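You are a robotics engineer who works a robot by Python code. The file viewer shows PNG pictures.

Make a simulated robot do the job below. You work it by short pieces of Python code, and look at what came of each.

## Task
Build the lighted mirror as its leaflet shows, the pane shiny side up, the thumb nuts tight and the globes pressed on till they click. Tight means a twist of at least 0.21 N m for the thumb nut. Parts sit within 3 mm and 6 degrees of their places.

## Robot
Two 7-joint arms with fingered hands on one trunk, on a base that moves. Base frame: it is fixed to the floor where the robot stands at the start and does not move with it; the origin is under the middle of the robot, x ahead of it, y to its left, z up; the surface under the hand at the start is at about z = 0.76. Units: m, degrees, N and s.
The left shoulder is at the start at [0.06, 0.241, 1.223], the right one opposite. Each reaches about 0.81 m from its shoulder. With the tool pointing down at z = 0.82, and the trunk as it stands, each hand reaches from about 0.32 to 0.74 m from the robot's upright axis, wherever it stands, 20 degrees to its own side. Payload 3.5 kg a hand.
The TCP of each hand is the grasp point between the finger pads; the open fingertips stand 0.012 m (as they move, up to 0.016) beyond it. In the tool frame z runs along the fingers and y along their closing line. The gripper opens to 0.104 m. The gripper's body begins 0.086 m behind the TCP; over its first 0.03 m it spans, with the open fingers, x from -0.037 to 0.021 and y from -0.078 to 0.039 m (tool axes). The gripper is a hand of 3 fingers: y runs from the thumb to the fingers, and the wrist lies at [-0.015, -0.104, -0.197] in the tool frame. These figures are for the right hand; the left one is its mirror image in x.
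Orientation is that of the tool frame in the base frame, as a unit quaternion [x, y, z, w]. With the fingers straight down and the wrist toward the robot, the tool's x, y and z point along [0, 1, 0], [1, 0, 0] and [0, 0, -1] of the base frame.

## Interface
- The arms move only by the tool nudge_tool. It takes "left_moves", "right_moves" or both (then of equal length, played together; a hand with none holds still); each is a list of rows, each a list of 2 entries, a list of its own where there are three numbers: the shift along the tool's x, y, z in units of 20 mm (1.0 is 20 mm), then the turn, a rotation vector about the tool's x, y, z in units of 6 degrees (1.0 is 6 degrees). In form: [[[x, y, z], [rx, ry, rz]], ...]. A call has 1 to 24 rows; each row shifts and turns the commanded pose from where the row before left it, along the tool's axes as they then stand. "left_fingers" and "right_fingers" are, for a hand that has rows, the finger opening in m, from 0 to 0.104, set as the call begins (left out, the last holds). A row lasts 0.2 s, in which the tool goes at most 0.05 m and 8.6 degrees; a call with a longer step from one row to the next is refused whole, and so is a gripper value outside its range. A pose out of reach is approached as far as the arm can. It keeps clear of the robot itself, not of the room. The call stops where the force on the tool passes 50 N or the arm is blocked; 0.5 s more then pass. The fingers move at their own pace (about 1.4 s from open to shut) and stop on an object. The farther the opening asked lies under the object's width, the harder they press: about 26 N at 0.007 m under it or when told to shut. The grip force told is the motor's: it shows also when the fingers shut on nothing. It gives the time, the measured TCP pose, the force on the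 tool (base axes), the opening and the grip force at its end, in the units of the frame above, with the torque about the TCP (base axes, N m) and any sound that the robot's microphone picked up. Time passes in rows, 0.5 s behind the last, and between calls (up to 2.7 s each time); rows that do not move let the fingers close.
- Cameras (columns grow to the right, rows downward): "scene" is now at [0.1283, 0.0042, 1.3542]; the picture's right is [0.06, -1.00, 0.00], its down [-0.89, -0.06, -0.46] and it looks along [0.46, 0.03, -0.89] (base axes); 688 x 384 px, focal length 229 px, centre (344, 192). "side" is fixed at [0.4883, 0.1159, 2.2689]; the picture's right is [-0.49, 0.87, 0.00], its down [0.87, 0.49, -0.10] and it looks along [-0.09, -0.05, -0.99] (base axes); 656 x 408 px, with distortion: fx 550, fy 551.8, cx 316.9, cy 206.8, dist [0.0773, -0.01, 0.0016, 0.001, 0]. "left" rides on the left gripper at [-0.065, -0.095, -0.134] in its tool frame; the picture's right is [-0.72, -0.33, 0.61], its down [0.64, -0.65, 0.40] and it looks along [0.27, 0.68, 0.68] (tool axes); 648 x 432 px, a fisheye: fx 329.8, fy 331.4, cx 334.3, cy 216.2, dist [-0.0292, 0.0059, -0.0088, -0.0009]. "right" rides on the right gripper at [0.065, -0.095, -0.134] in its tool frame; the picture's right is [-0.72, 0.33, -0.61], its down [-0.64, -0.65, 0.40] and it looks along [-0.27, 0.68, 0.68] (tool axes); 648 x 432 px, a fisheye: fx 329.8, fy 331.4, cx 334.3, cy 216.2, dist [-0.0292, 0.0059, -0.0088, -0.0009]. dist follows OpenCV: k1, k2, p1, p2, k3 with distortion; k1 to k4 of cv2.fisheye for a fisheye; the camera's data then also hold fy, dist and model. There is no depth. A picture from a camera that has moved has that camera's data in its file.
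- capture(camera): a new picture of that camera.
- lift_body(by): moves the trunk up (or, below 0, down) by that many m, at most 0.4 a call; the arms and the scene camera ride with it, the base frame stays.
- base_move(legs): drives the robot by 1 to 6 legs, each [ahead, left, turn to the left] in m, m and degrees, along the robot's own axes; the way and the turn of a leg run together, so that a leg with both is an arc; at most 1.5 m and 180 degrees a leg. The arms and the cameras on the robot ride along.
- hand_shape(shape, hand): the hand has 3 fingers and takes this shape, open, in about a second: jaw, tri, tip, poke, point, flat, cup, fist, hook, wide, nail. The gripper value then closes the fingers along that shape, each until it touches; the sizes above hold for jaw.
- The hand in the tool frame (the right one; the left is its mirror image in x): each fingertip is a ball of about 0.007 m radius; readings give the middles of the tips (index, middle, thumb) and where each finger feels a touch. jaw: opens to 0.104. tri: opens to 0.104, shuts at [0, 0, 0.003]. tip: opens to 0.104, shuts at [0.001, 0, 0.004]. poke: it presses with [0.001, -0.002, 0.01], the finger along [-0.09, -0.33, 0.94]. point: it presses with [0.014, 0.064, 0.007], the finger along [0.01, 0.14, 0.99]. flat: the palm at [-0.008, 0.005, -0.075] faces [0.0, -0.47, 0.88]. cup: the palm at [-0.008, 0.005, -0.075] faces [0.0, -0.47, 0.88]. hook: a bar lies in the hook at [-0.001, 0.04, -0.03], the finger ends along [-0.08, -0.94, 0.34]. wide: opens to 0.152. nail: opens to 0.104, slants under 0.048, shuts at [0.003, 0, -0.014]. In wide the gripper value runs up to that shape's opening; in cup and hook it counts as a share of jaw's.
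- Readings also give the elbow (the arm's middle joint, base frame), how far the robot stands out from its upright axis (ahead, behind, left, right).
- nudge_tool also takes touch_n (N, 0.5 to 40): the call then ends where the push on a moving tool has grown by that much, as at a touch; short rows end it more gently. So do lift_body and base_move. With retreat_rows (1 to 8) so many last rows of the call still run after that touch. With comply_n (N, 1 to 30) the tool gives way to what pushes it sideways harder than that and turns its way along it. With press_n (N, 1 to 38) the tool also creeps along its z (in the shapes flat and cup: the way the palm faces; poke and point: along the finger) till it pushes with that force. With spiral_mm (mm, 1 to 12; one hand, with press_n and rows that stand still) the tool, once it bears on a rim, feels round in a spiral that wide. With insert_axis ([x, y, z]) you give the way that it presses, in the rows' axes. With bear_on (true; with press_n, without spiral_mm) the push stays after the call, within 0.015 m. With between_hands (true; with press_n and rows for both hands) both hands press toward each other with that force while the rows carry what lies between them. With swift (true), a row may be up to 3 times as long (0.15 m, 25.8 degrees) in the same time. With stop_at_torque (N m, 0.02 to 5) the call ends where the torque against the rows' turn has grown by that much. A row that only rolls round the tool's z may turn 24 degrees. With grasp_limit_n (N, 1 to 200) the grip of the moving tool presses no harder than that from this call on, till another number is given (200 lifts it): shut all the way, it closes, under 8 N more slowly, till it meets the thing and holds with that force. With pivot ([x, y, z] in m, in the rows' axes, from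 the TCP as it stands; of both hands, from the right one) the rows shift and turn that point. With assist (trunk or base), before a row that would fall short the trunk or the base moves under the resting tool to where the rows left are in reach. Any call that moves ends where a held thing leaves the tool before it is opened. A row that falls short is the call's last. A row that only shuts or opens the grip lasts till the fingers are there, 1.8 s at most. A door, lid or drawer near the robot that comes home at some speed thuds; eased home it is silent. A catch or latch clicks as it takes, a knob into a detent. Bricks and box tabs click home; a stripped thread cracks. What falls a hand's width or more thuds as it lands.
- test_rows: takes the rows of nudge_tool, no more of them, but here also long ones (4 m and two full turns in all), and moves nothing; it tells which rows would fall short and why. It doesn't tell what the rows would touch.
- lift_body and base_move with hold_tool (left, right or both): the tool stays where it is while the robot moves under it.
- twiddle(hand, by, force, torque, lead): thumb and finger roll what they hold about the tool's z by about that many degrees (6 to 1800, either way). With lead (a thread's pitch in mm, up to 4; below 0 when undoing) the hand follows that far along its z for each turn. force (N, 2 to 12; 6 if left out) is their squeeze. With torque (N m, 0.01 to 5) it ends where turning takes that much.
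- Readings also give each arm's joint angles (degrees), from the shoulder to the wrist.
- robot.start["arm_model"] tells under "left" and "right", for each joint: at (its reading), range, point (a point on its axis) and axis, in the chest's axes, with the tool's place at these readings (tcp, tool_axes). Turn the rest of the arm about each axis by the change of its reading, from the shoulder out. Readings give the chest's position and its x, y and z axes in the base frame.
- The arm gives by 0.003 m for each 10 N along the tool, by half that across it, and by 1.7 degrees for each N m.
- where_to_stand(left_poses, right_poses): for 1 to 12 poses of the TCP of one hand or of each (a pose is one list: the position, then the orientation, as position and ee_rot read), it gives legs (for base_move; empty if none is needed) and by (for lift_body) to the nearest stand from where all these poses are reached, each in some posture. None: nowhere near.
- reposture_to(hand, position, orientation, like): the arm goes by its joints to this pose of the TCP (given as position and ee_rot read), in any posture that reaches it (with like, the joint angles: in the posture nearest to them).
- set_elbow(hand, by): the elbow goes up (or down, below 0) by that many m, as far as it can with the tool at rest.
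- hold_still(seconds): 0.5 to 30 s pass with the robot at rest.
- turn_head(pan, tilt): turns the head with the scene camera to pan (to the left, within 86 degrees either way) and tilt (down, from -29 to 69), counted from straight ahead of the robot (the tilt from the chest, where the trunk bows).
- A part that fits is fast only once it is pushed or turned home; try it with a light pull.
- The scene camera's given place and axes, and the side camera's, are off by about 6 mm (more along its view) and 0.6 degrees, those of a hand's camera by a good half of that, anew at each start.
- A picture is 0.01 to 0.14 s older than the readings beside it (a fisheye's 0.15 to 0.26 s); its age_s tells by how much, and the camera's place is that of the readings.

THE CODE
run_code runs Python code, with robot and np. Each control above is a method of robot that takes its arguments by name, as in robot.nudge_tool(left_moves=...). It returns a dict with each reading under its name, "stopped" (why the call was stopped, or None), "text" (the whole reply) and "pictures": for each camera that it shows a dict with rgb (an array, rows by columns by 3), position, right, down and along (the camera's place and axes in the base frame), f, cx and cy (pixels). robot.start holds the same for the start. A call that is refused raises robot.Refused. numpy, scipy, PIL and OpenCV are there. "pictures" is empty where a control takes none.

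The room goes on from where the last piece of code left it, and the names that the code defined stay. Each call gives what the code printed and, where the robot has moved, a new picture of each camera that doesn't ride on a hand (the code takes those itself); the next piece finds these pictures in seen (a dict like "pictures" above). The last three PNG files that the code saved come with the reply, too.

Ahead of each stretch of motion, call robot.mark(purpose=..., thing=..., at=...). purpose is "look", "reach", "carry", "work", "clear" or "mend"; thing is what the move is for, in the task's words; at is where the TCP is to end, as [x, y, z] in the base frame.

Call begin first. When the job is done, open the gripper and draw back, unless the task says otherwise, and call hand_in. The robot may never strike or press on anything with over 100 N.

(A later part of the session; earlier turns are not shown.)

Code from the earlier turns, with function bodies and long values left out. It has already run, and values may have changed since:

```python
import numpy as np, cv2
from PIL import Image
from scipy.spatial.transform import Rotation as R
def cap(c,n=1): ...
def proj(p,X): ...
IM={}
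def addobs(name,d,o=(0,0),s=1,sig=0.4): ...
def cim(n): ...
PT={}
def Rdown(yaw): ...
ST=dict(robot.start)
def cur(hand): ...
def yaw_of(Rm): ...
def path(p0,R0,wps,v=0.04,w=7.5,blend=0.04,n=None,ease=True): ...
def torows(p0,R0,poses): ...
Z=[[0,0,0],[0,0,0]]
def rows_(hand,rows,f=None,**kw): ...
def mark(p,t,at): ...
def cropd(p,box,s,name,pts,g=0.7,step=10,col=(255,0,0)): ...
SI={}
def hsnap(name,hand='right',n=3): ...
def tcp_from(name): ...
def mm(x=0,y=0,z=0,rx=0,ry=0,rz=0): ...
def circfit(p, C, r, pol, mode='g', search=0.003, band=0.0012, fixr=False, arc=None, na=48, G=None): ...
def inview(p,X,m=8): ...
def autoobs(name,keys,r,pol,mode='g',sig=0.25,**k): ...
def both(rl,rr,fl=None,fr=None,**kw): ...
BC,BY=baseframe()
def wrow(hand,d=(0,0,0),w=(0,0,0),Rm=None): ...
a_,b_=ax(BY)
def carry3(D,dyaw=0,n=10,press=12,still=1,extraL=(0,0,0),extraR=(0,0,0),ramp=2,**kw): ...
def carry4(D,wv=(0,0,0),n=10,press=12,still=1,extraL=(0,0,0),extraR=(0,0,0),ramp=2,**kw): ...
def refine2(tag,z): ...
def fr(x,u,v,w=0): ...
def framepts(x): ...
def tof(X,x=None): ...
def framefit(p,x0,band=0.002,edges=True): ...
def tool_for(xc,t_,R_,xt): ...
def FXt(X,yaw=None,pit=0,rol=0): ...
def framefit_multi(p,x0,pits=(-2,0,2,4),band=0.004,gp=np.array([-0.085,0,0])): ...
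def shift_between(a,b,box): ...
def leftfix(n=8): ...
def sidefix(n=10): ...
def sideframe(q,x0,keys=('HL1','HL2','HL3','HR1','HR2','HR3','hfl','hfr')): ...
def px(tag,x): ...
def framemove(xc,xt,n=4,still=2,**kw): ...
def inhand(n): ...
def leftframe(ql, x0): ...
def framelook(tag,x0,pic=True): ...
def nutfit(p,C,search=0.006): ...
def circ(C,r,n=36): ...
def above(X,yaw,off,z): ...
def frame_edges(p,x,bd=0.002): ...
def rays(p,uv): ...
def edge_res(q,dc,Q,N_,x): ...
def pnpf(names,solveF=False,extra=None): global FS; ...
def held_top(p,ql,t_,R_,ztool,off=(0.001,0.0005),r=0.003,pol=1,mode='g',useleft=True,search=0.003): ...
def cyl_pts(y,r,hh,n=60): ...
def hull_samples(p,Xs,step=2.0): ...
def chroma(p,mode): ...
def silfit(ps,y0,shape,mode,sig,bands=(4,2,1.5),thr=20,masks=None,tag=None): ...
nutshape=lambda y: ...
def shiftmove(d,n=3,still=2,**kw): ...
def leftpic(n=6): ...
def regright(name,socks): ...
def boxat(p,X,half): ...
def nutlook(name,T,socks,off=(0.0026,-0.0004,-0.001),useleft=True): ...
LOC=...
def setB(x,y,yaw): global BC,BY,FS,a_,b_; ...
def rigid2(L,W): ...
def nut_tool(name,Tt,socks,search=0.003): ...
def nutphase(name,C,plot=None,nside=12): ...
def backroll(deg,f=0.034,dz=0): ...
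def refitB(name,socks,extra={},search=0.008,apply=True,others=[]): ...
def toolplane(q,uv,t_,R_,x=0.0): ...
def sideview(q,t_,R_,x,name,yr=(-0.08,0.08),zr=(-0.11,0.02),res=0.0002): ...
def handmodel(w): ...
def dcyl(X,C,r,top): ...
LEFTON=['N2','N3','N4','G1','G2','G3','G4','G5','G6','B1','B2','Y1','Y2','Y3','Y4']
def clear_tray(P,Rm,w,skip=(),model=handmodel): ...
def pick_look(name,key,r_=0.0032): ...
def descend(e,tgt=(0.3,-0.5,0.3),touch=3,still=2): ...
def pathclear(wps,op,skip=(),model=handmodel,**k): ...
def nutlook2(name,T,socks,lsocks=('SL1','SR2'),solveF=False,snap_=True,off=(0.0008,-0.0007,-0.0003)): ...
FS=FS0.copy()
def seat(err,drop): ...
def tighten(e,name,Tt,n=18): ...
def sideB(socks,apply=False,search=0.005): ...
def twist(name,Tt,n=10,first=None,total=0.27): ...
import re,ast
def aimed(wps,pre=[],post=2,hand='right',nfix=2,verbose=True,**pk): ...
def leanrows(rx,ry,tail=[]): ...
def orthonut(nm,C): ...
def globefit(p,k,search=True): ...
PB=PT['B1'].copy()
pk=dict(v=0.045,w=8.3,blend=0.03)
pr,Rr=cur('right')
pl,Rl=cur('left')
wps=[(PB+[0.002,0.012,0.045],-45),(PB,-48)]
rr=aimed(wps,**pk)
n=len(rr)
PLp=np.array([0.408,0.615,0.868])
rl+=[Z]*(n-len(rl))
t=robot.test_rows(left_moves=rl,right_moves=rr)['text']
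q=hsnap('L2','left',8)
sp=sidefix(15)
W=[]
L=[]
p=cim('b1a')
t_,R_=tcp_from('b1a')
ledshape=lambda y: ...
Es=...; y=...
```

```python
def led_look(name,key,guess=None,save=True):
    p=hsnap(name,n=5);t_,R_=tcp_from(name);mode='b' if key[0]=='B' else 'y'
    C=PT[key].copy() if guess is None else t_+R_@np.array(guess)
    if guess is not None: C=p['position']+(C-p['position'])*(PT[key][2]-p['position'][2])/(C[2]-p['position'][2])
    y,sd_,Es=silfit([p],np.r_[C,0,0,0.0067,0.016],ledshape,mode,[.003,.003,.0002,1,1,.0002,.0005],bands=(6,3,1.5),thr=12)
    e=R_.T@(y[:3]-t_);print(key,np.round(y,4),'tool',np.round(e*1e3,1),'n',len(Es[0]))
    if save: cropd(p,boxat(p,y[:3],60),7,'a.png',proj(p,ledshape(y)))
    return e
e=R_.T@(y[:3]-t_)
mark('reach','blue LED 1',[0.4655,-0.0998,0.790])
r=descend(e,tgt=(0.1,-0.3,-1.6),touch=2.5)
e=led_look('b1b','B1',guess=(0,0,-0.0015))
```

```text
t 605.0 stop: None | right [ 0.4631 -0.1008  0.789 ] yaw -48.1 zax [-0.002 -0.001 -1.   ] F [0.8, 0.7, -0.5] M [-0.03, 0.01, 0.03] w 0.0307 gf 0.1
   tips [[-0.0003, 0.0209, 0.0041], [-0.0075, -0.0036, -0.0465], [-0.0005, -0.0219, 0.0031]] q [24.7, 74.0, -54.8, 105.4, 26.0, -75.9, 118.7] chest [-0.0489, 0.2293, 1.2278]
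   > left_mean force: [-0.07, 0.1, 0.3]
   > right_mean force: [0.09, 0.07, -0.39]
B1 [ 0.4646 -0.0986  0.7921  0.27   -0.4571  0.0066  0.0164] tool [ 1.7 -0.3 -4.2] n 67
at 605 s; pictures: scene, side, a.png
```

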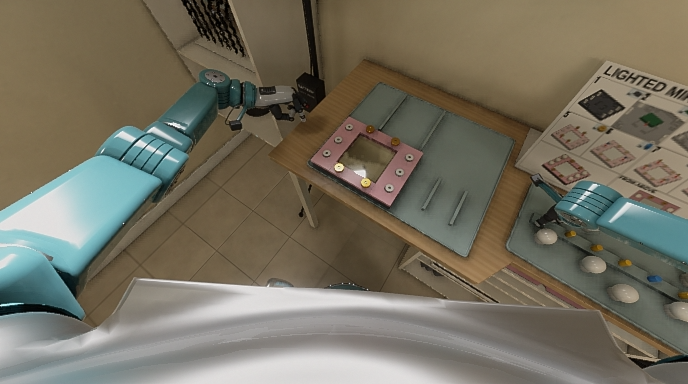

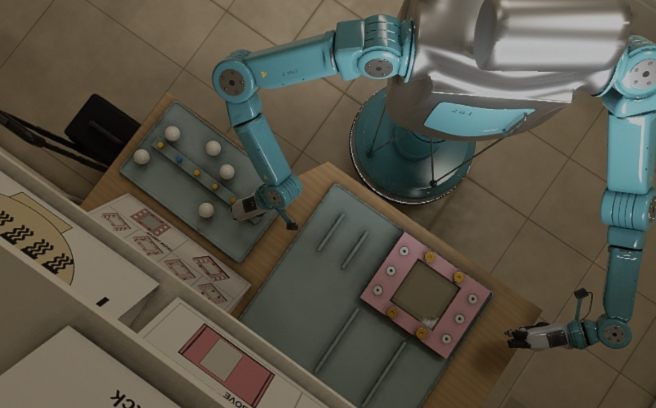

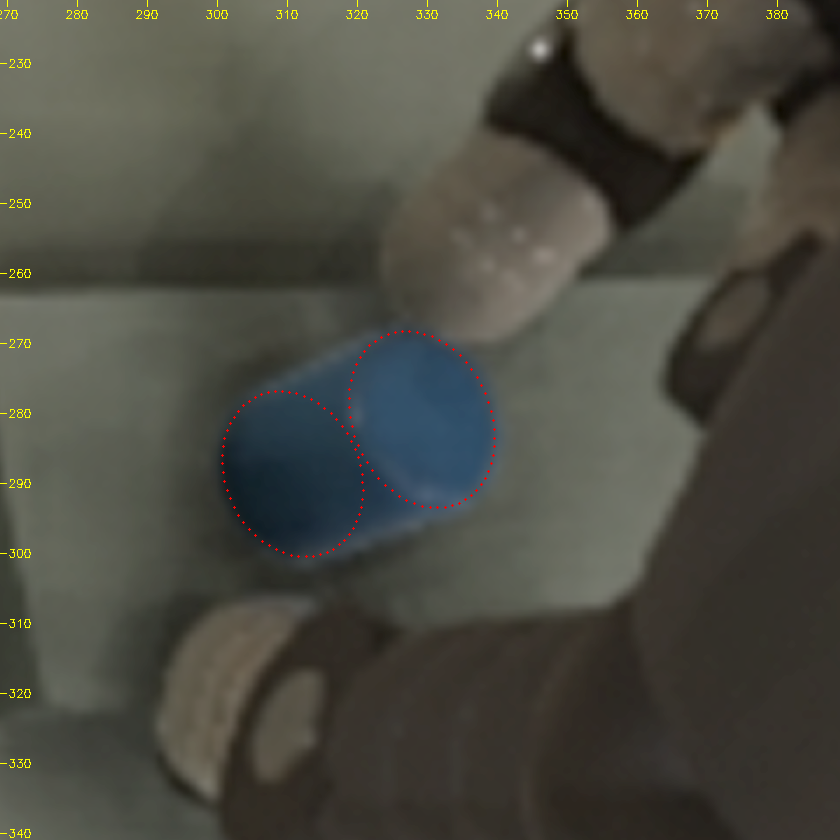

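```python
r=rows_('right',[mm(1.2,0.2,-0.8,0,0,0),Z,Z,Z],f=0.004,grasp_limit_n=6)
e=led_look('b1c','B1',guess=(0,0,-0.002))
```

```text
t 606.3 stop: None | right [ 0.4642 -0.0999  0.7897] yaw -48.1 zax [ 0.  0. -1.] F [-0.1, -0.1, -0.5] M [0.01, -0.02, 0.0] w 0.0112 gf 5.9
   tips [[0.0, 0.0125, 0.0043], [-0.0075, -0.0036, -0.0465], [0.0003, -0.0145, 0.0034]] q [25.0, 73.7, -54.7, 105.1, 26.1, -76.1, 118.3] chest [-0.0489, 0.2293, 1.2278]
   > left_mean force: [0.07, 0.08, -0.11]
   > right_mean force: [0.21, -0.03, 0.13]
   > right_touch: [[0.0004, 0.0069, 0.0037], -, [0.0001, -0.0067, 0.0031]]
B1 [ 0.4659 -0.1     0.7921  0.047  -0.2069  0.0067  0.0161] tool [-1.4  1.  -2.3] n 44
at 606 s; pictures: scene, side, a.png
```

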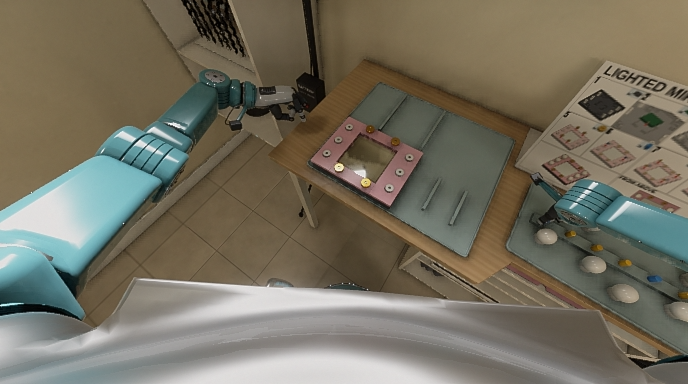

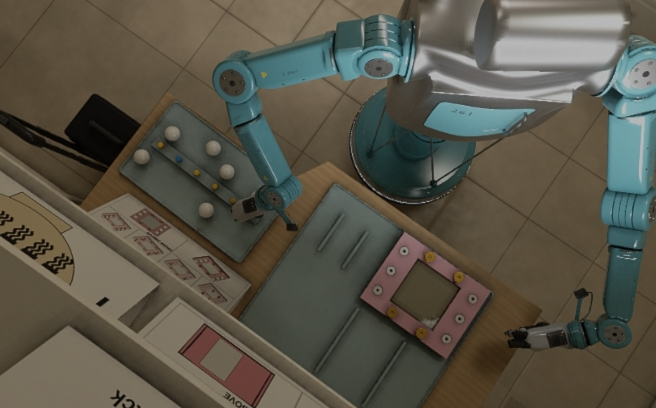

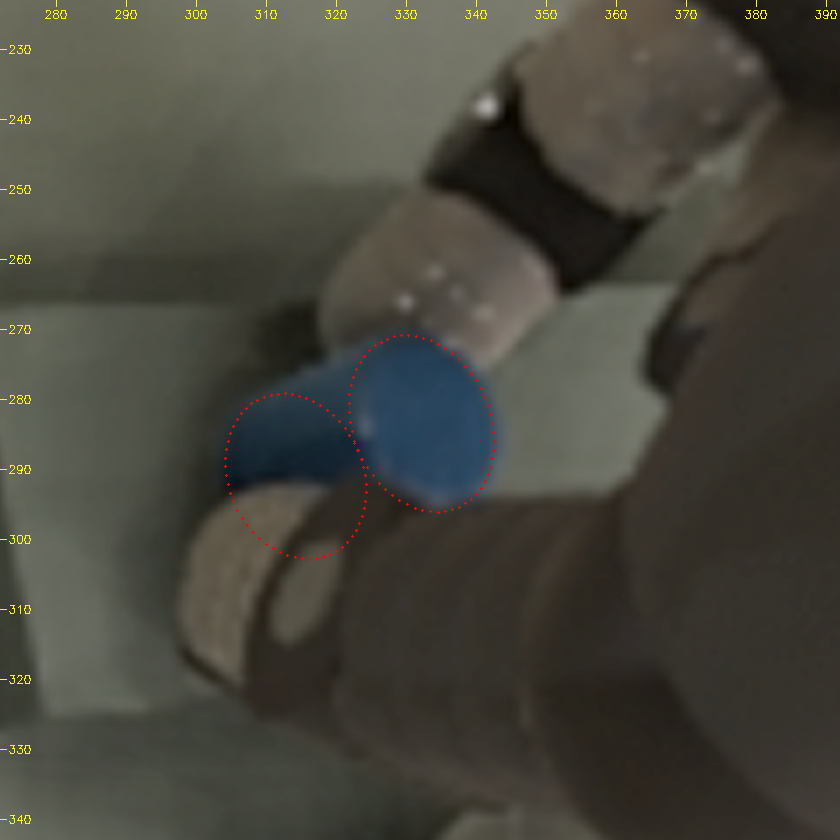

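```python
LEFTON.remove('B1')
def carry_led(sock,yaw,via=None,z=0.840):
    pr,Rr=cur('right');S=PT[sock];Ph=above(S,yaw,(0,0.0003),z)
    pre=[wrow('right',(0,0,0.004)),wrow('right',(0,0,0.009))]
    p1=pr+[0,0,0.013];y0=yaw_of(Rr)
    wps=[(pr+[0,0,0.07],y0+(yaw-y0)*0.08),(Ph+[0,-0.025,0.026],yaw-(yaw-y0)*0.08),(Ph,yaw)]
    if via is not None: wps.insert(1,via)
    tgt=Ph.copy();tips=np.array(ST['right_fingertips'])
    for it in range(2):
        rows=pre+torows(p1,Rr,path(p1,Rr,wps,v=0.047,w=8.3,blend=0.03))
        t=robot.test_rows(right_moves=rows)['text'];assert t.startswith('every'),t
        if it==0:
            W=np.array(ast.literal_eval(re.search(r'right fingertips at the last pose.*?: (\[\[.*?\]\])',t).group(1)))
            err=(W-tips@Rdown(yaw).T).mean(0)-tgt;print('aim',np.round(err*1e3,1));wps=wps[:-2]+[(p-err,r_) for p,r_ in wps[-2:]]
    return rows+[Z]*min(2,24-len(rows)),Ph
rows,Ph=carry_led('SR2',15);print(len(rows))
mark('carry','blue LED 1',Ph.tolist())
r=rows_('right',rows)
p=hsnap('b1d',n=6);q=hsnap('b1dl','left',8);S=PT['SR2']
cropd(p,(0,0,648,432),2,'b.png',proj(p,framepts(FS)))
A=cropd(p,boxat(p,S+[0,0,0.018],48),7,None,proj(p,[S]),0.6);B=cropd(q,boxat(q,S+[0,0,0.018],28),12,None,proj(q,[S]),0.6);Image.fromarray(np.concatenate([A,B],1)).save('a.png')
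```

```text
aim [ 0.8 -0.7 -0.6]
16
t 609.6 stop: None | right [0.4116 0.3008 0.8382] yaw 15.0 zax [ 0.004  0.002 -1.   ] F [0.1, 0.4, -0.3] M [-0.03, 0.01, 0.03] w 0.0109 gf 6.3
   tips [[0.0013, 0.0118, 0.0049], [-0.0077, -0.0032, -0.0579], [0.0012, -0.0118, 0.0035]] q [49.4, 30.9, -69.4, 107.1, 14.4, -85.5, 76.7] chest [-0.0473, 0.2291, 1.2274]
   > left_mean force: [-0.38, -0.03, 0.28]
   > right_mean force: [0.46, 0.26, -0.62]
   > right_touch: [[0.0012, 0.0082, 0.0044], -, [0.0011, -0.0058, 0.0022]]
at 610 s; pictures: scene, side, b.png, a.png
```

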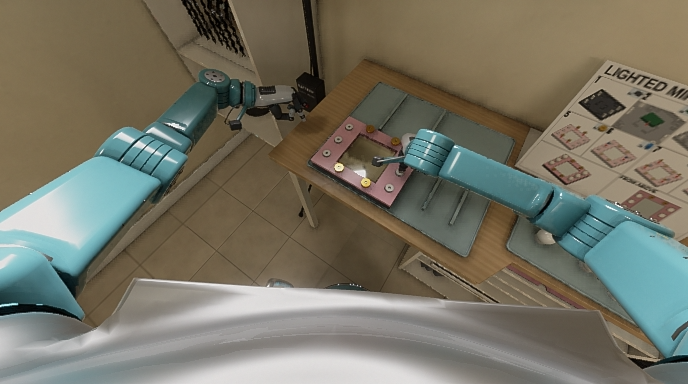

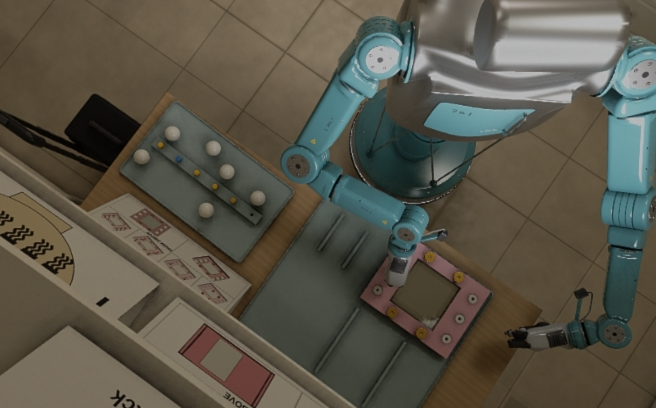

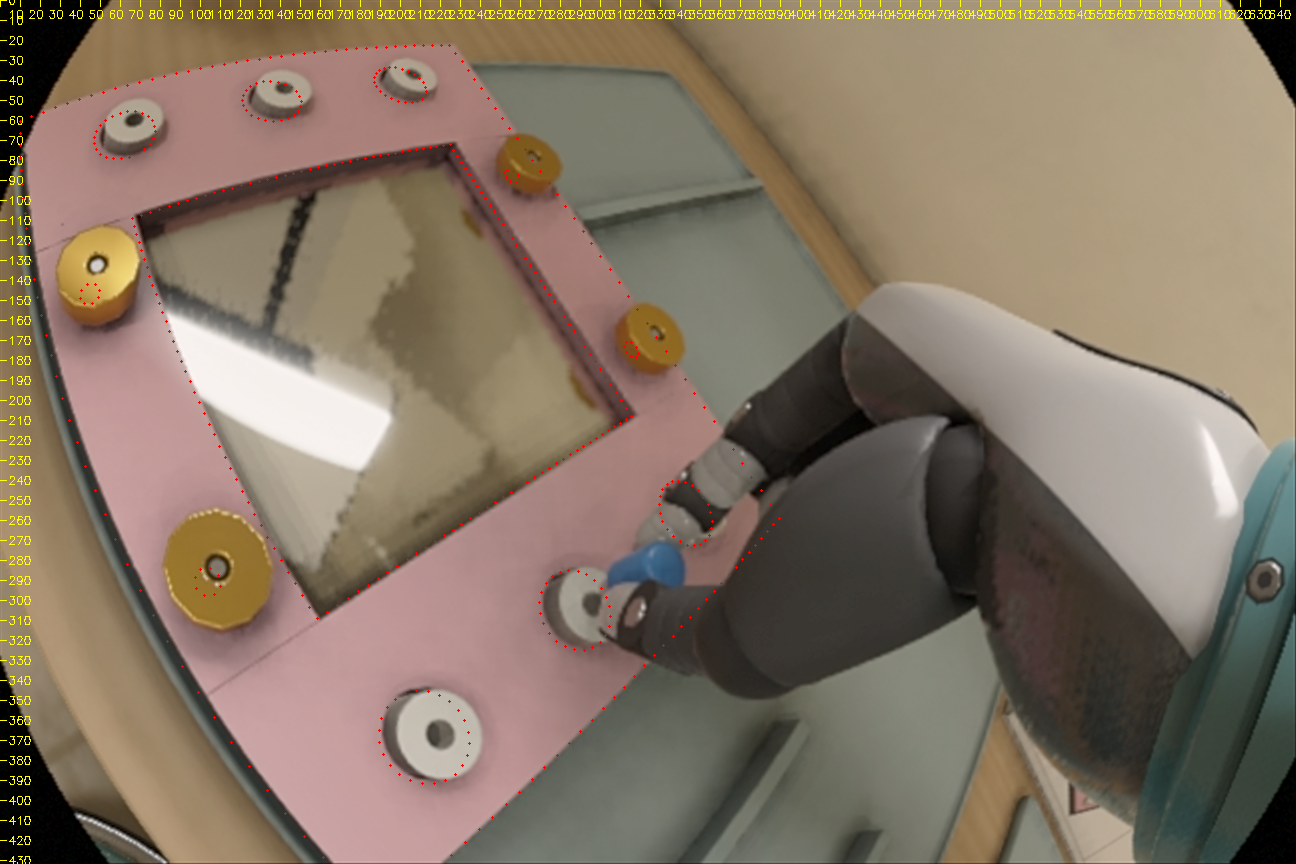

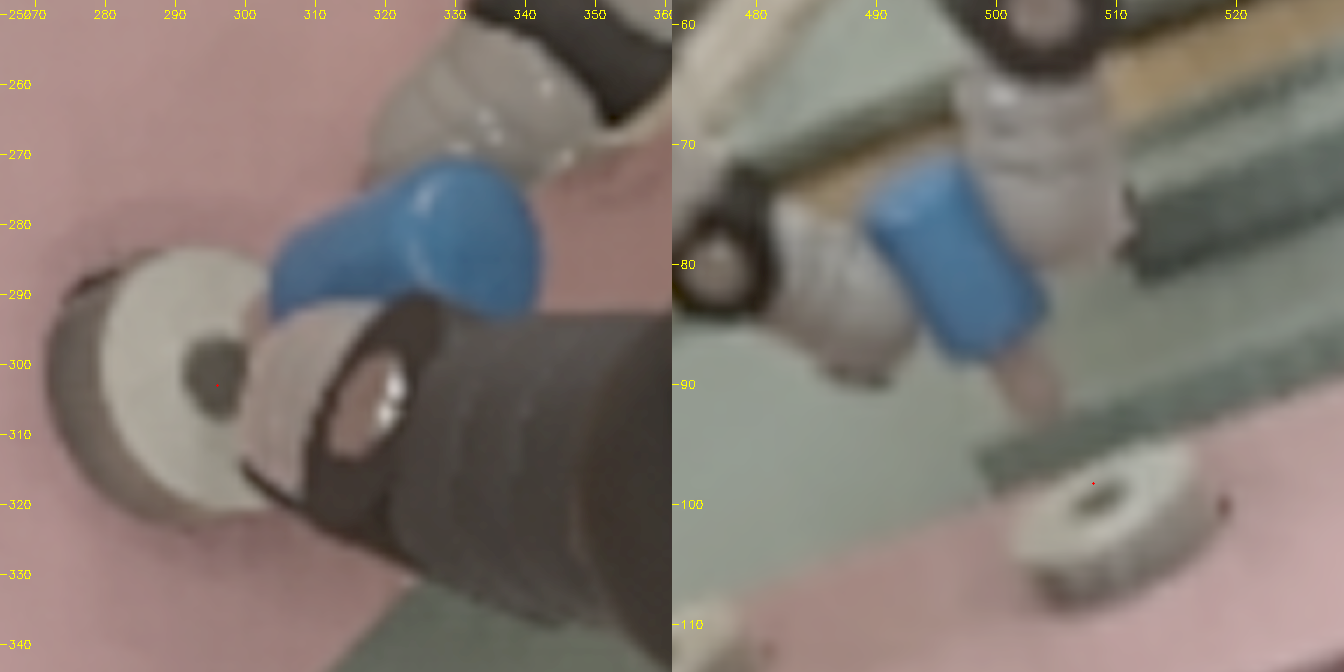

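```python
SI['left']=[0.0025]*3+[0.006]*3
autoobs('L2',['SL1','SL2','SL3','SR1','SR2','SR3'],0.0036,1,search=0.001);pnpf(['L2'])
def leftpic2(n=8):
    raw=cap('left',n);q=dict(cim('L2'));q['rgb']=raw['rgb']
    sh=np.mean([shift_between(IM['L2'][1]['rgb'],raw['rgb'],box) for box in [(520,270,600,330),(575,30,625,70)]],0)
    q['cx']=q['cx']+sh[0];q['cy']=q['cy']+sh[1]
    if np.abs(sh).max()>0.5: print('left shift',np.round(sh,2))
    return q
def visible_socks(p,keys):
    out=[]
    for k in keys:
        if not inview(p,PT[k],14): continue
        o=circfit(p,PT[k],0.0036,1,search=0.004)
        if o is not None and abs(o[1]-0.0035)<0.0005 and o[2]<0.00013 and o[3]>0.9 and np.linalg.norm(o[0]-PT[k])<0.005: out.append((k,o[0]))
    return out
EMPTY=['SL1','SL2','SL3','SR1','SR2','SR3'];NUTS={'N'+k:k for k in ['Tfl','Tfr','Tnl','Tnr']}
for k,v in NUTS.items(): LOC[k]=(LOC[v][0],LOC[v][1],0.8125)
setB(BC[0],BC[1],BY)
def regR(name,skip=()):
    p=hsnap(name,n=6);used=[]
    for k,C in visible_socks(p,[k for k in EMPTY if k not in skip]): addobs(name,{k:proj(p,C)},sig=0.25);used.append(k)
    for k in NUTS:
        if not inview(p,PT[k],25): continue
        o=circfit(p,PT[k],0.0031,1,mode='y',search=0.004,band=0.001)
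        if o is not None and abs(o[1]-0.0031)<0.0004 and o[2]<0.00013 and o[3]>0.9: addobs(name,{k:proj(p,o[0])},sig=0.5);used.append(k)
    print(used);pnpf([name]);return cim(name)
STEM=0.009
def led_err(name,S,mode,skip=()):
    p=regR(name,skip);q=leftpic2();t_,R_=tcp_from(name)
    y,sd_,Es=silfit([p,q],np.r_[t_+R_@np.array([-0.0005,0.0005,-0.0025]),0,0,0.0067,0.0162],ledshape,mode,[.002,.002,.002,4,4,.0001,.0003],bands=(4,2,1.5),thr=15)
    axd=R.from_rotvec([y[3],y[4],0],degrees=True).as_matrix()@[0,0,-1.];tip=y[:3]+axd*(0.0162+STEM)
    print('top',np.round((y[:3]-S)*1e3,1),'tilt',np.round(y[3:5],1),'sd',np.round(sd_[:3]*1e3,1),np.round(sd_[3:5],1),'tool',np.round(R_.T@(y[:3]-t_)*1e3,1),'stem tip',np.round((tip-S)*1e3,1))
    pts=np.r_[ledshape(y),circ(tip,0.003),circ(S,0.0037)]
    A=cropd(p,boxat(p,y[:3]-[0,0,0.014],48),7,None,proj(p,pts),0.6);B=cropd(q,boxat(q,y[:3]-[0,0,0.014],28),12,None,proj(q,pts),0.6);Image.fromarray(np.concatenate([A,B],1)).save('a.png')
    return y,tip-S
y,er=led_err('b1e',S,'b',['SR2'])
```

```text
SL1 d [ 0.24 -0.03] r 3.48 res 0.06 ok 1.00
SL2 d [ 0.11 -0.19] r 3.16 res 0.12 ok 1.00
SL3 d [ 0.29 -0.32] r 3.38 res 0.30 ok 1.00
SR1 d [0.11 0.06] r 3.00 res 0.39 ok 1.00
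SR2 d [-0.08 -1.03] r 3.11 res 0.32 ok 1.00
SR3 d [ 0.02 -0.94] r 2.97 res 0.40 ok 1.00
L2 corr [ 1.2 -3.5  0.3] [-0.26 -0.07 -0.21] pts [ 0.2  0.3 -0.   0.2  0.1  0.1  0.2 -0.1 -0.   0.3 -0.1  0.1] edges 37 0.55
['SL1', 'SL2', 'SL3', 'SR1', 'NTfl', 'NTfr', 'NTnl', 'NTnr']
b1e corr [-0.1  0.5 -0.1] [ 0.04 -0.18 -0.23] pts [-0.3  0.  -0.1  0.   0.1  0.1  0.1  0.5  0.4  0.1  0.4  0.5 -0.5  0.4 -0.2  0.6] edges 93 0.67
top [-0.7  2.8 37.1] tilt [-1.7 -0.7] sd [0.4 0.2 0.5] [0.9 2.2] tool [ 0.3 -1.  -4.9] stem tip [-0.3  2.1 11.9]
at 610 s; pictures: a.png
```

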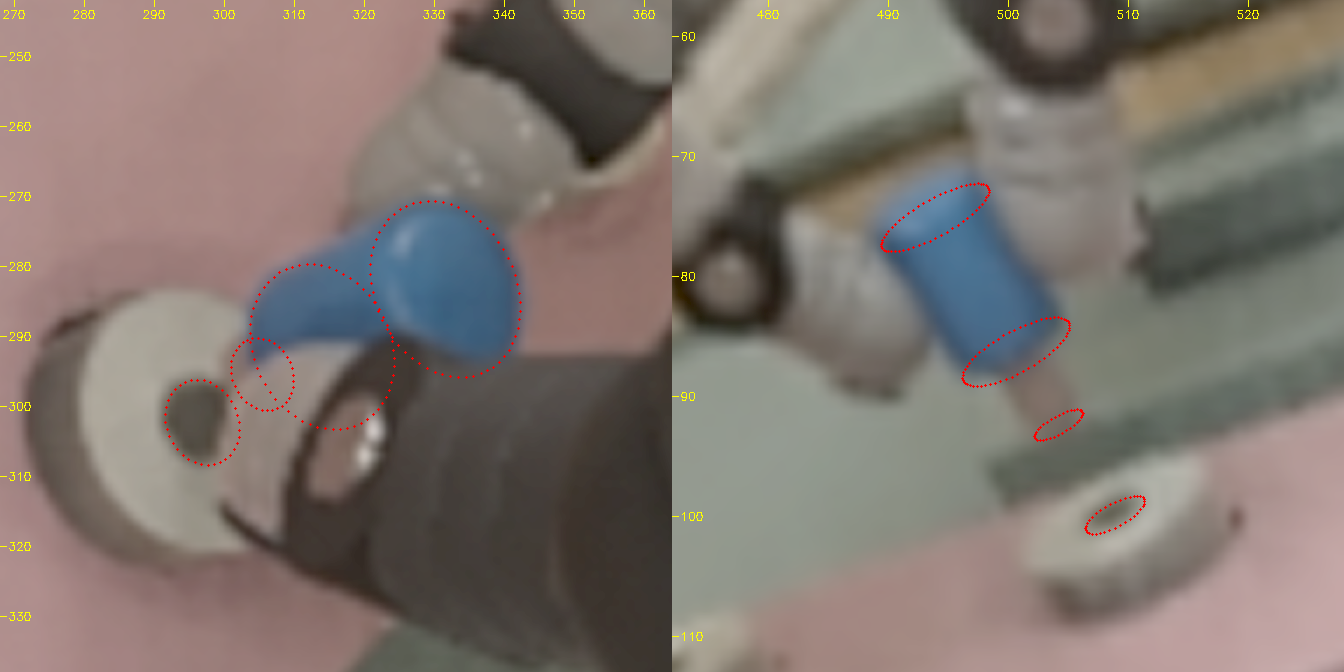

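```python
mark('carry','blue LED 1',[S[0],S[1],0.8185])
d=np.array([-er[0],-er[1],-(er[2]-0.003)])
r=rows_('right',[wrow('right',d*[.55,.55,.35]),wrow('right',d*[.4,.4,.45]),wrow('right',d*[0,0,.2]),Z,Z])
y,er=led_err('b1f',S,'b',['SR2'])
```

```text
t 610.7 stop: None | right [0.4106 0.2978 0.8289] yaw 15.0 zax [ 0.004  0.005 -1.   ] F [0.5, 0.8, 0.1] M [-0.01, -0.02, 0.03] w 0.0108 gf 5.9
   tips [[0.0001, 0.0128, 0.0037], [-0.0077, -0.0032, -0.0579], [0.0012, -0.0118, 0.0035]] q [48.3, 31.4, -69.7, 106.6, 13.5, -84.2, 77.1] chest [-0.0472, 0.2291, 1.2274]
   > left_mean force: [0.21, 0.09, 0.0]
   > right_mean force: [-0.21, 0.2, -0.22]
   > right_touch: [[0.0007, 0.0079, 0.0033], -, [0.001, -0.0052, 0.0026]]
['SL1', 'SL2', 'SL3', 'SR1', 'NTfl', 'NTfr', 'NTnl', 'NTnr']
b1f corr [ 0.   0.2 -0.5] [ 0.05 -0.1  -0.18] pts [-0.3  0.1 -0.1  0.   0.1  0.   0.   0.6  0.1  0.1  0.5  0.4 -0.4  0.3 -0.3  0.6] edges 94 0.70
top [-1.2 -0.6 27.5] tilt [-0.6 -0.1] sd [0.4 0.2 0.3] [0.9 2. ] tool [ 0.3 -0.4 -4.8] stem tip [-1.2 -0.9  2.3]
at 611 s; pictures: scene, side, a.png
```

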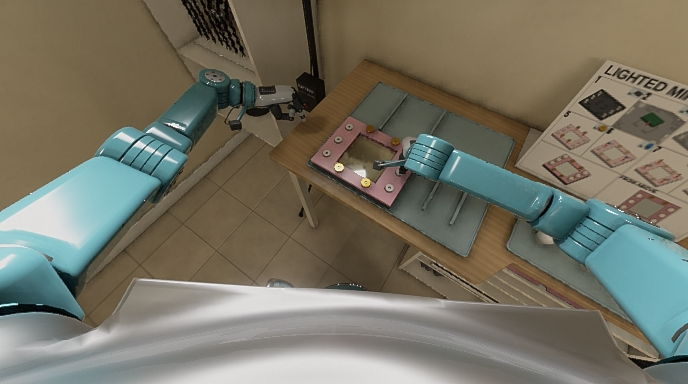

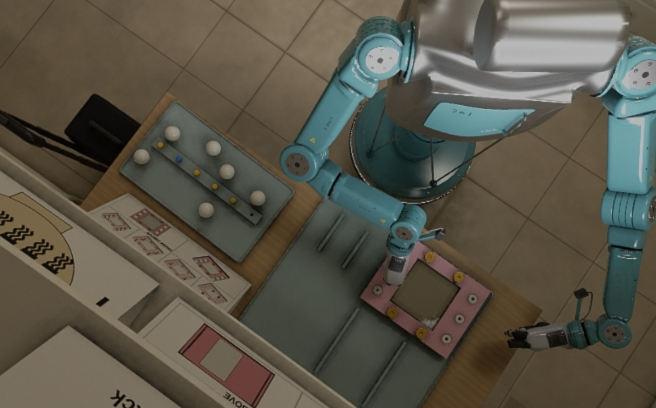

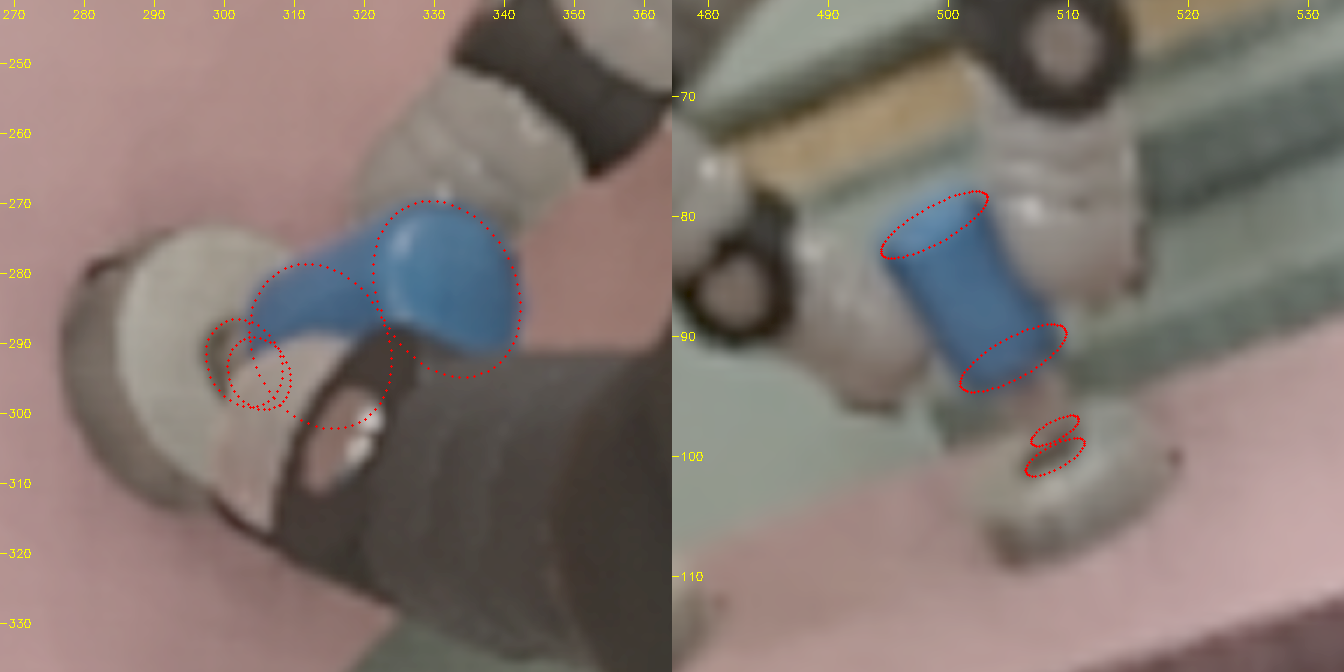

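```python
d=np.array([0.0009,0.0007,0])
r=rows_('right',[wrow('right',d)]+[Z]*11,press_n=3)
y,er=led_err('b1g',S,'b',['SR2'])
```

```text
t 613.3 stop: None | right [0.4129 0.2973 0.8167] yaw 15.0 zax [ 0.004  0.005 -1.   ] F [-1.2, 0.0, 3.9] M [0.02, 0.0, -0.02] w 0.0107 gf 5.9
   tips [[0.001, 0.012, 0.0037], [-0.0077, -0.0032, -0.0579], [0.0012, -0.0118, 0.0035]] q [47.5, 30.8, -70.0, 104.6, 12.4, -82.3, 77.2] chest [-0.0476, 0.229, 1.2274]
   > left_mean force: [0.04, -0.13, -0.08]
   > right_mean force: [-0.32, 0.09, 0.67]
   > right_touch: [[0.0012, 0.0073, 0.0038], -, [0.0, -0.0062, 0.0035]]
['SL1', 'SL2', 'SL3', 'SR1', 'NTfr', 'NTnl', 'NTnr']
b1g corr [-0.8  0.9 -0.8] [ 0.07 -0.08 -0.28] pts [-0.3  0.1 -0.1  0.1  0.1  0.   0.   0.6  0.5  0.4 -0.5  0.2 -0.2  0.6] edges 87 0.66
top [ 0.2  0.  17. ] tilt [-1.  -0.5] sd [0.4 0.3 0.3] [1.1 1.9] tool [ 0.1 -0.6 -5.5] stem tip [ 0.5 -0.4 -8.2]
at 613 s; pictures: scene, side, a.png
```

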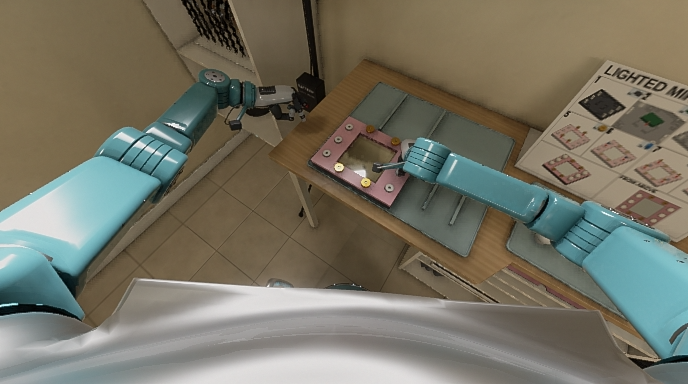

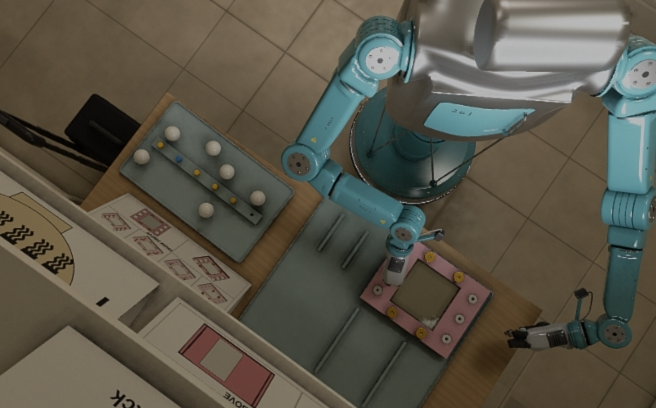

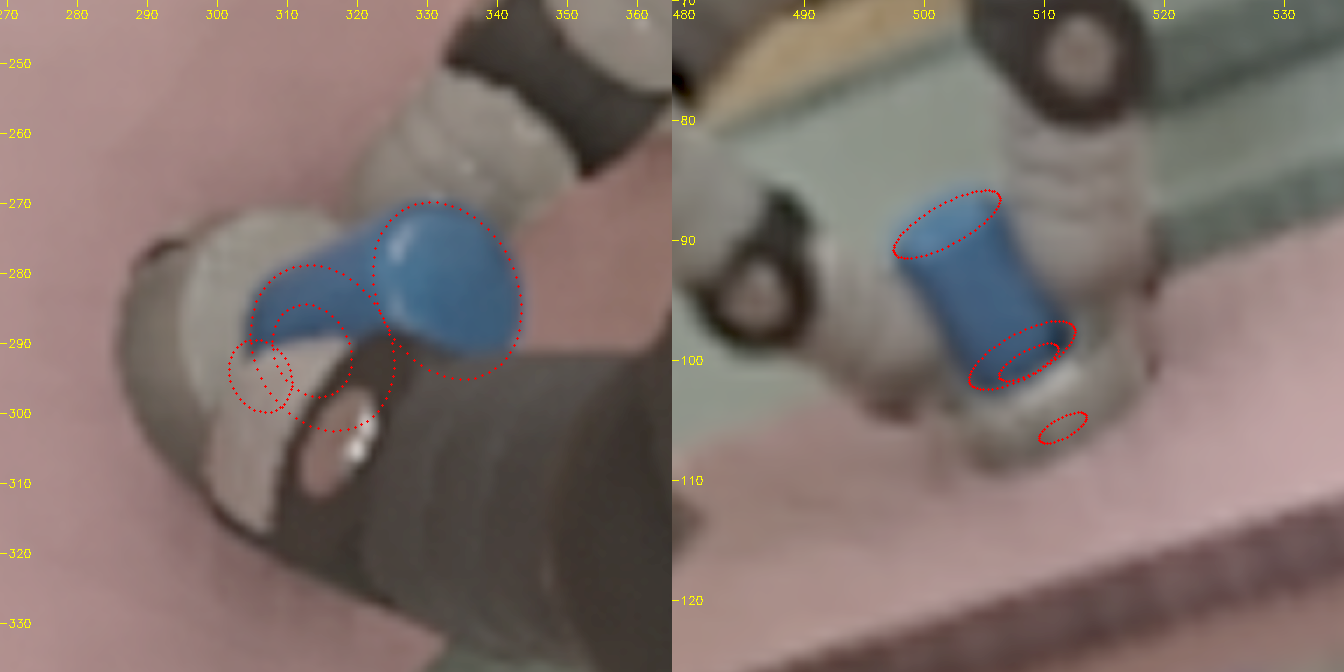

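```python
mark('work','blue LED 1',[S[0],S[1],0.816])
r=rows_('right',[Z]*5,press_n=8,f=0.002,grasp_limit_n=11)
y,er=led_err('b1h',S,'b',['SR2'])
r=rows_('right',[mm(0,0,-2,0,0,0),mm(0,0,-2,0,0,0),Z,Z,Z])
y,er=led_err('b1i',S,'b',['SR2'])
```

```text
t 614.9 stop: None | right [0.4137 0.2971 0.8172] yaw 14.7 zax [ 0.009  0.005 -1.   ] F [-2.1, -1.5, 7.8] M [0.02, -0.01, 0.0] w 0.0106 gf 11.0
   tips [[0.001, 0.012, 0.0037], [-0.0077, -0.0032, -0.0579], [-0.0007, -0.0108, 0.0026]] q [47.4, 30.7, -70.0, 104.4, 12.1, -82.1, 77.3] chest [-0.0489, 0.2285, 1.2258]
   > left_mean force: [-0.09, -0.14, 0.14]
   > right_mean force: [-1.01, -1.48, 7.5]
   > right_touch: [[0.0009, 0.007, 0.0042], -, [0.0002, -0.0056, 0.004]]
['SL1', 'SL2', 'SL3', 'SR1', 'NTfl', 'NTfr', 'NTnl', 'NTnr']
b1h corr [0.  1.2 0.1] [ 0.04 -0.07 -0.23] pts [-0.3  0.1 -0.1  0.1  0.1 -0.   0.   0.6  0.4 -0.   0.5  0.4 -0.4  0.2 -0.1  0.7] edges 86 0.75
top [ 0.3  0.2 17. ] tilt [-1.4 -0.7] sd [0.4 0.2 0.3] [0.9 1.7] tool [-0.2 -0.6 -6.1] stem tip [ 0.6 -0.4 -8.2]
t 616.0 stop: None | right [0.4128 0.2973 0.8175] yaw 14.9 zax [ 0.006  0.005 -1.   ] F [-0.1, -0.5, 1.9] M [0.01, -0.03, 0.01] w 0.0103 gf 10.7
   tips [[0.001, 0.012, 0.0037], [-0.0077, -0.0032, -0.0579], [0.0006, -0.0114, 0.0036]] q [47.3, 30.8, -69.9, 104.7, 12.2, -82.4, 77.2] chest [-0.0484, 0.2287, 1.2258]
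   > left_mean force: [-0.25, -0.06, -0.12]
   > right_mean force: [0.38, 0.14, 2.66]
   > right_touch: [[0.0007, 0.0078, 0.0047], -, [0.0, -0.0058, 0.0033]]
['SL1', 'SL2', 'SL3', 'SR1', 'NTnl', 'NTnr']
b1i corr [ 0.5  0.7 -0.6] [ 0.12 -0.02 -0.2 ] pts [-0.2  0.1 -0.1  0.1  0.2  0.1  0.   0.6 -0.4  0.2 -0.2  0.7] edges 90 0.64
top [ 0.1 -0.  17. ] tilt [-0.9 -0.5] sd [0.4 0.2 0.3] [0.8 1.6] tool [-0.1 -0.3 -5.5] stem tip [ 0.3 -0.4 -8.2]
at 616 s; pictures: scene, side, a.png
```

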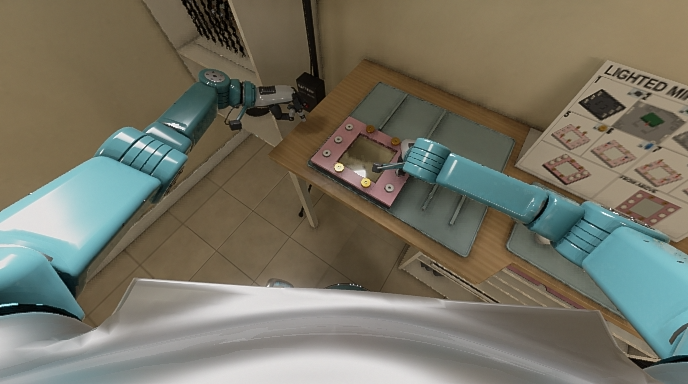

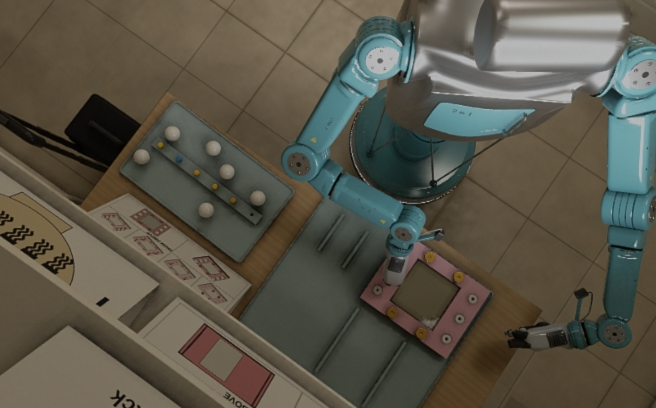

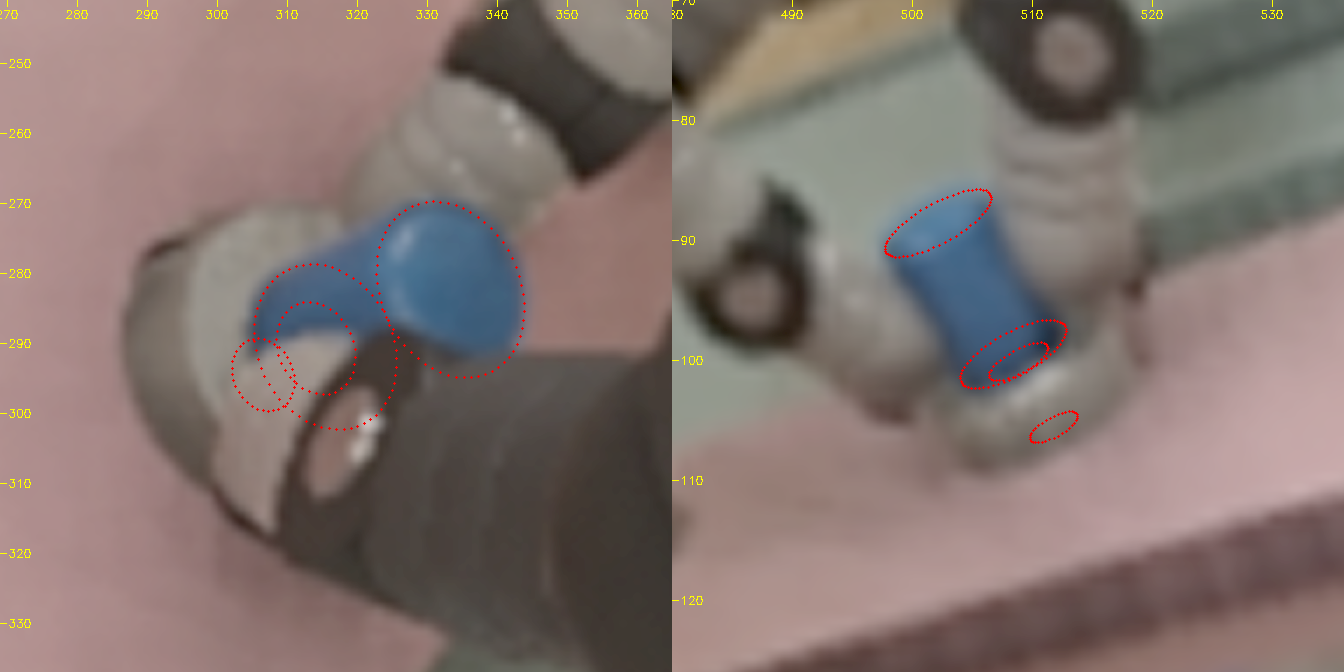

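```python
r=rows_('right',[mm(0,0,-2,0,0,0),mm(0,0,-2,0,0,0),Z,Z,Z])
y,er=led_err('b1j',S,'b',['SR2'])
```

```text
t 617.1 stop: None | right [0.4114 0.2976 0.8212] yaw 15.0 zax [ 0.005  0.004 -1.   ] F [1.4, 0.4, 0.2] M [-0.01, 0.01, 0.01] w 0.0102 gf 11.1
   tips [[0.001, 0.012, 0.0037], [-0.0077, -0.0032, -0.0579], [0.0014, -0.0116, 0.002]] q [47.5, 30.9, -69.7, 105.3, 12.5, -83.0, 77.0] chest [-0.0488, 0.2298, 1.2268]
   > left_mean force: [0.01, 0.36, -0.22]
   > right_mean force: [1.17, 0.9, -0.61]
   > right_touch: [[0.0014, 0.0081, 0.0039], -, [0.0003, -0.0058, 0.0032]]
['SL1', 'SL2', 'SL3', 'SR1', 'NTfl', 'NTfr', 'NTnl', 'NTnr']
b1j corr [0.3 1.2 0.1] [ 0.07 -0.12 -0.24] pts [-0.3  0.1 -0.2  0.   0.1  0.   0.   0.6  0.6  0.1  0.5  0.5 -0.3  0.2 -0.1  0.8] edges 89 0.72
top [ 0.  -0.4 19.3] tilt [-0.8 -0.4] sd [0.4 0.2 0.3] [0.8 1.5] tool [-0.1  0.1 -4.8] stem tip [ 0.2 -0.7 -5.9]
at 617 s; pictures: scene, side, a.png
```

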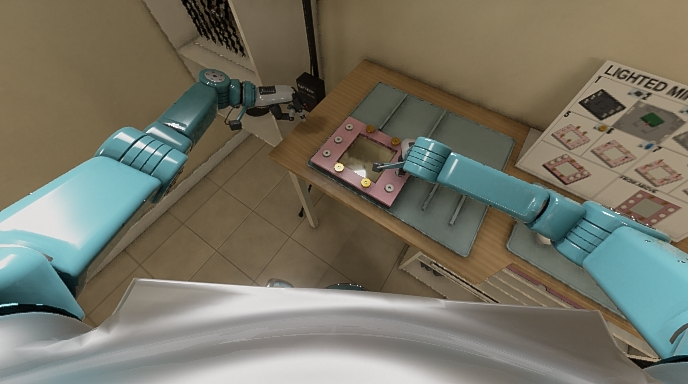

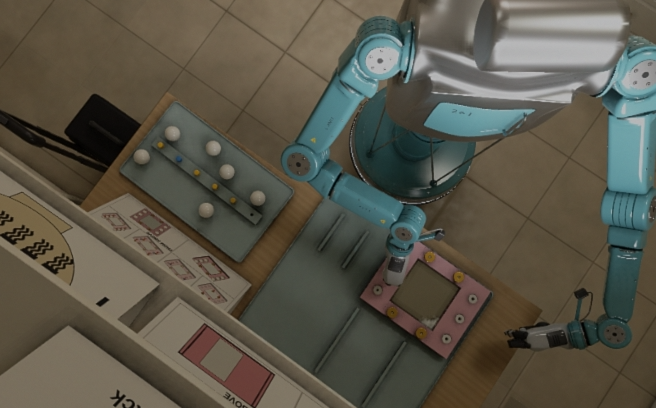

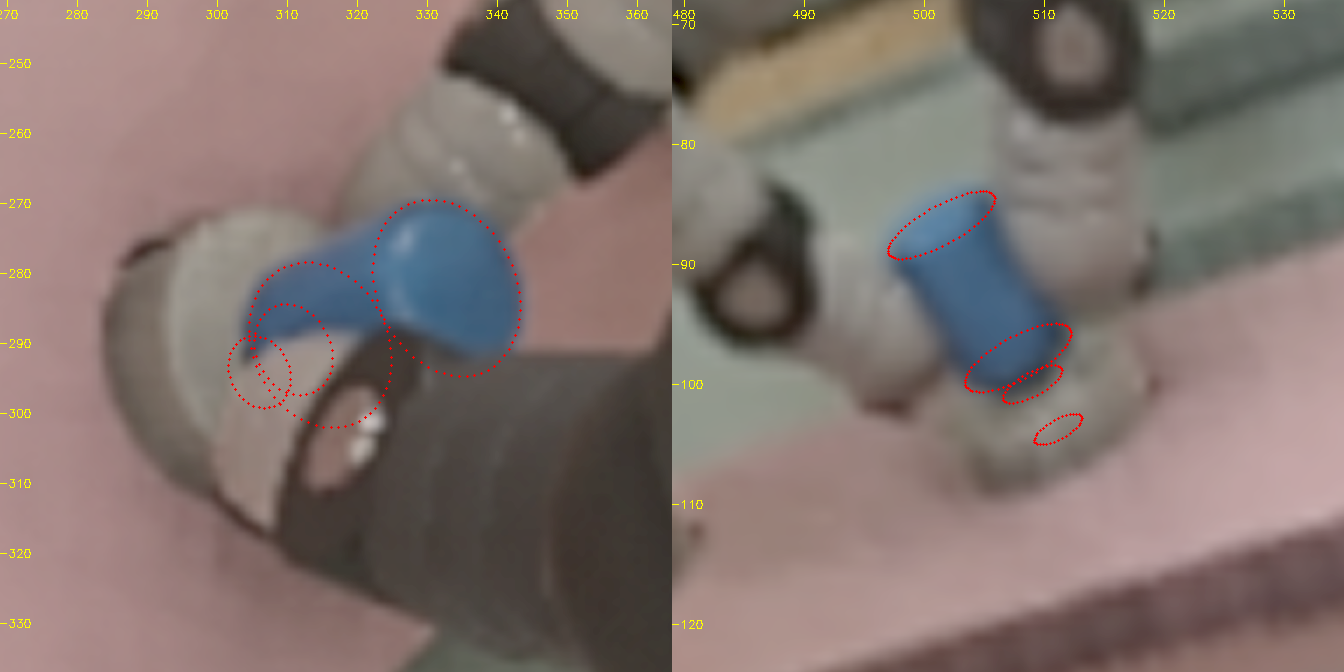

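```python
r=rows_('right',[Z]*7,press_n=14,f=0.0,grasp_limit_n=17)
y,er=led_err('b1k',S,'b',['SR2'])
```

```text
t 619.6 stop: None | right [0.4108 0.3057 0.8112] yaw 15.3 zax [ 0.007  0.02  -1.   ] F [-0.9, 12.9, 14.2] M [0.07, 0.02, 0.02] w 0.0041 gf 4.8
   tips [[0.0012, 0.0062, 0.0038], [-0.0095, -0.0038, -0.0481], [0.0049, -0.0051, 0.0013]] q [46.8, 29.7, -69.9, 103.1, 11.2, -80.7, 77.3] chest [-0.0513, 0.2301, 1.2266]
   > left_mean force: [-0.09, 0.1, 0.03]
   > right_mean force: [-2.55, 11.65, 11.24]
   > right_touch: [[-0.0006, 0.0036, 0.0055], -, [0.0003, -0.0048, 0.0065]]
['SL1', 'SL2', 'SL3', 'SR1', 'NTfl', 'NTfr', 'NTnl', 'NTnr']
b1k corr [-2.6 -1.6 -0.8] [ 0.04  0.01 -0.07] pts [-0.4  0.1 -0.2  0.1  0.2  0.1 -0.1  0.5  0.4  0.1  0.7  0.4 -0.5  0.1 -0.3  0.5] edges 84 0.78
left shift [-0.19 -1.01]
top [ 1.2 11.2  8. ] tilt [ 0.7 -1.4] sd [1.2 1.7 1.3] [3.9 3.7] tool [-0.2  1.7 -2.3] stem tip [  1.8  11.5 -17.2]
at 620 s; pictures: scene, side, a.png
```

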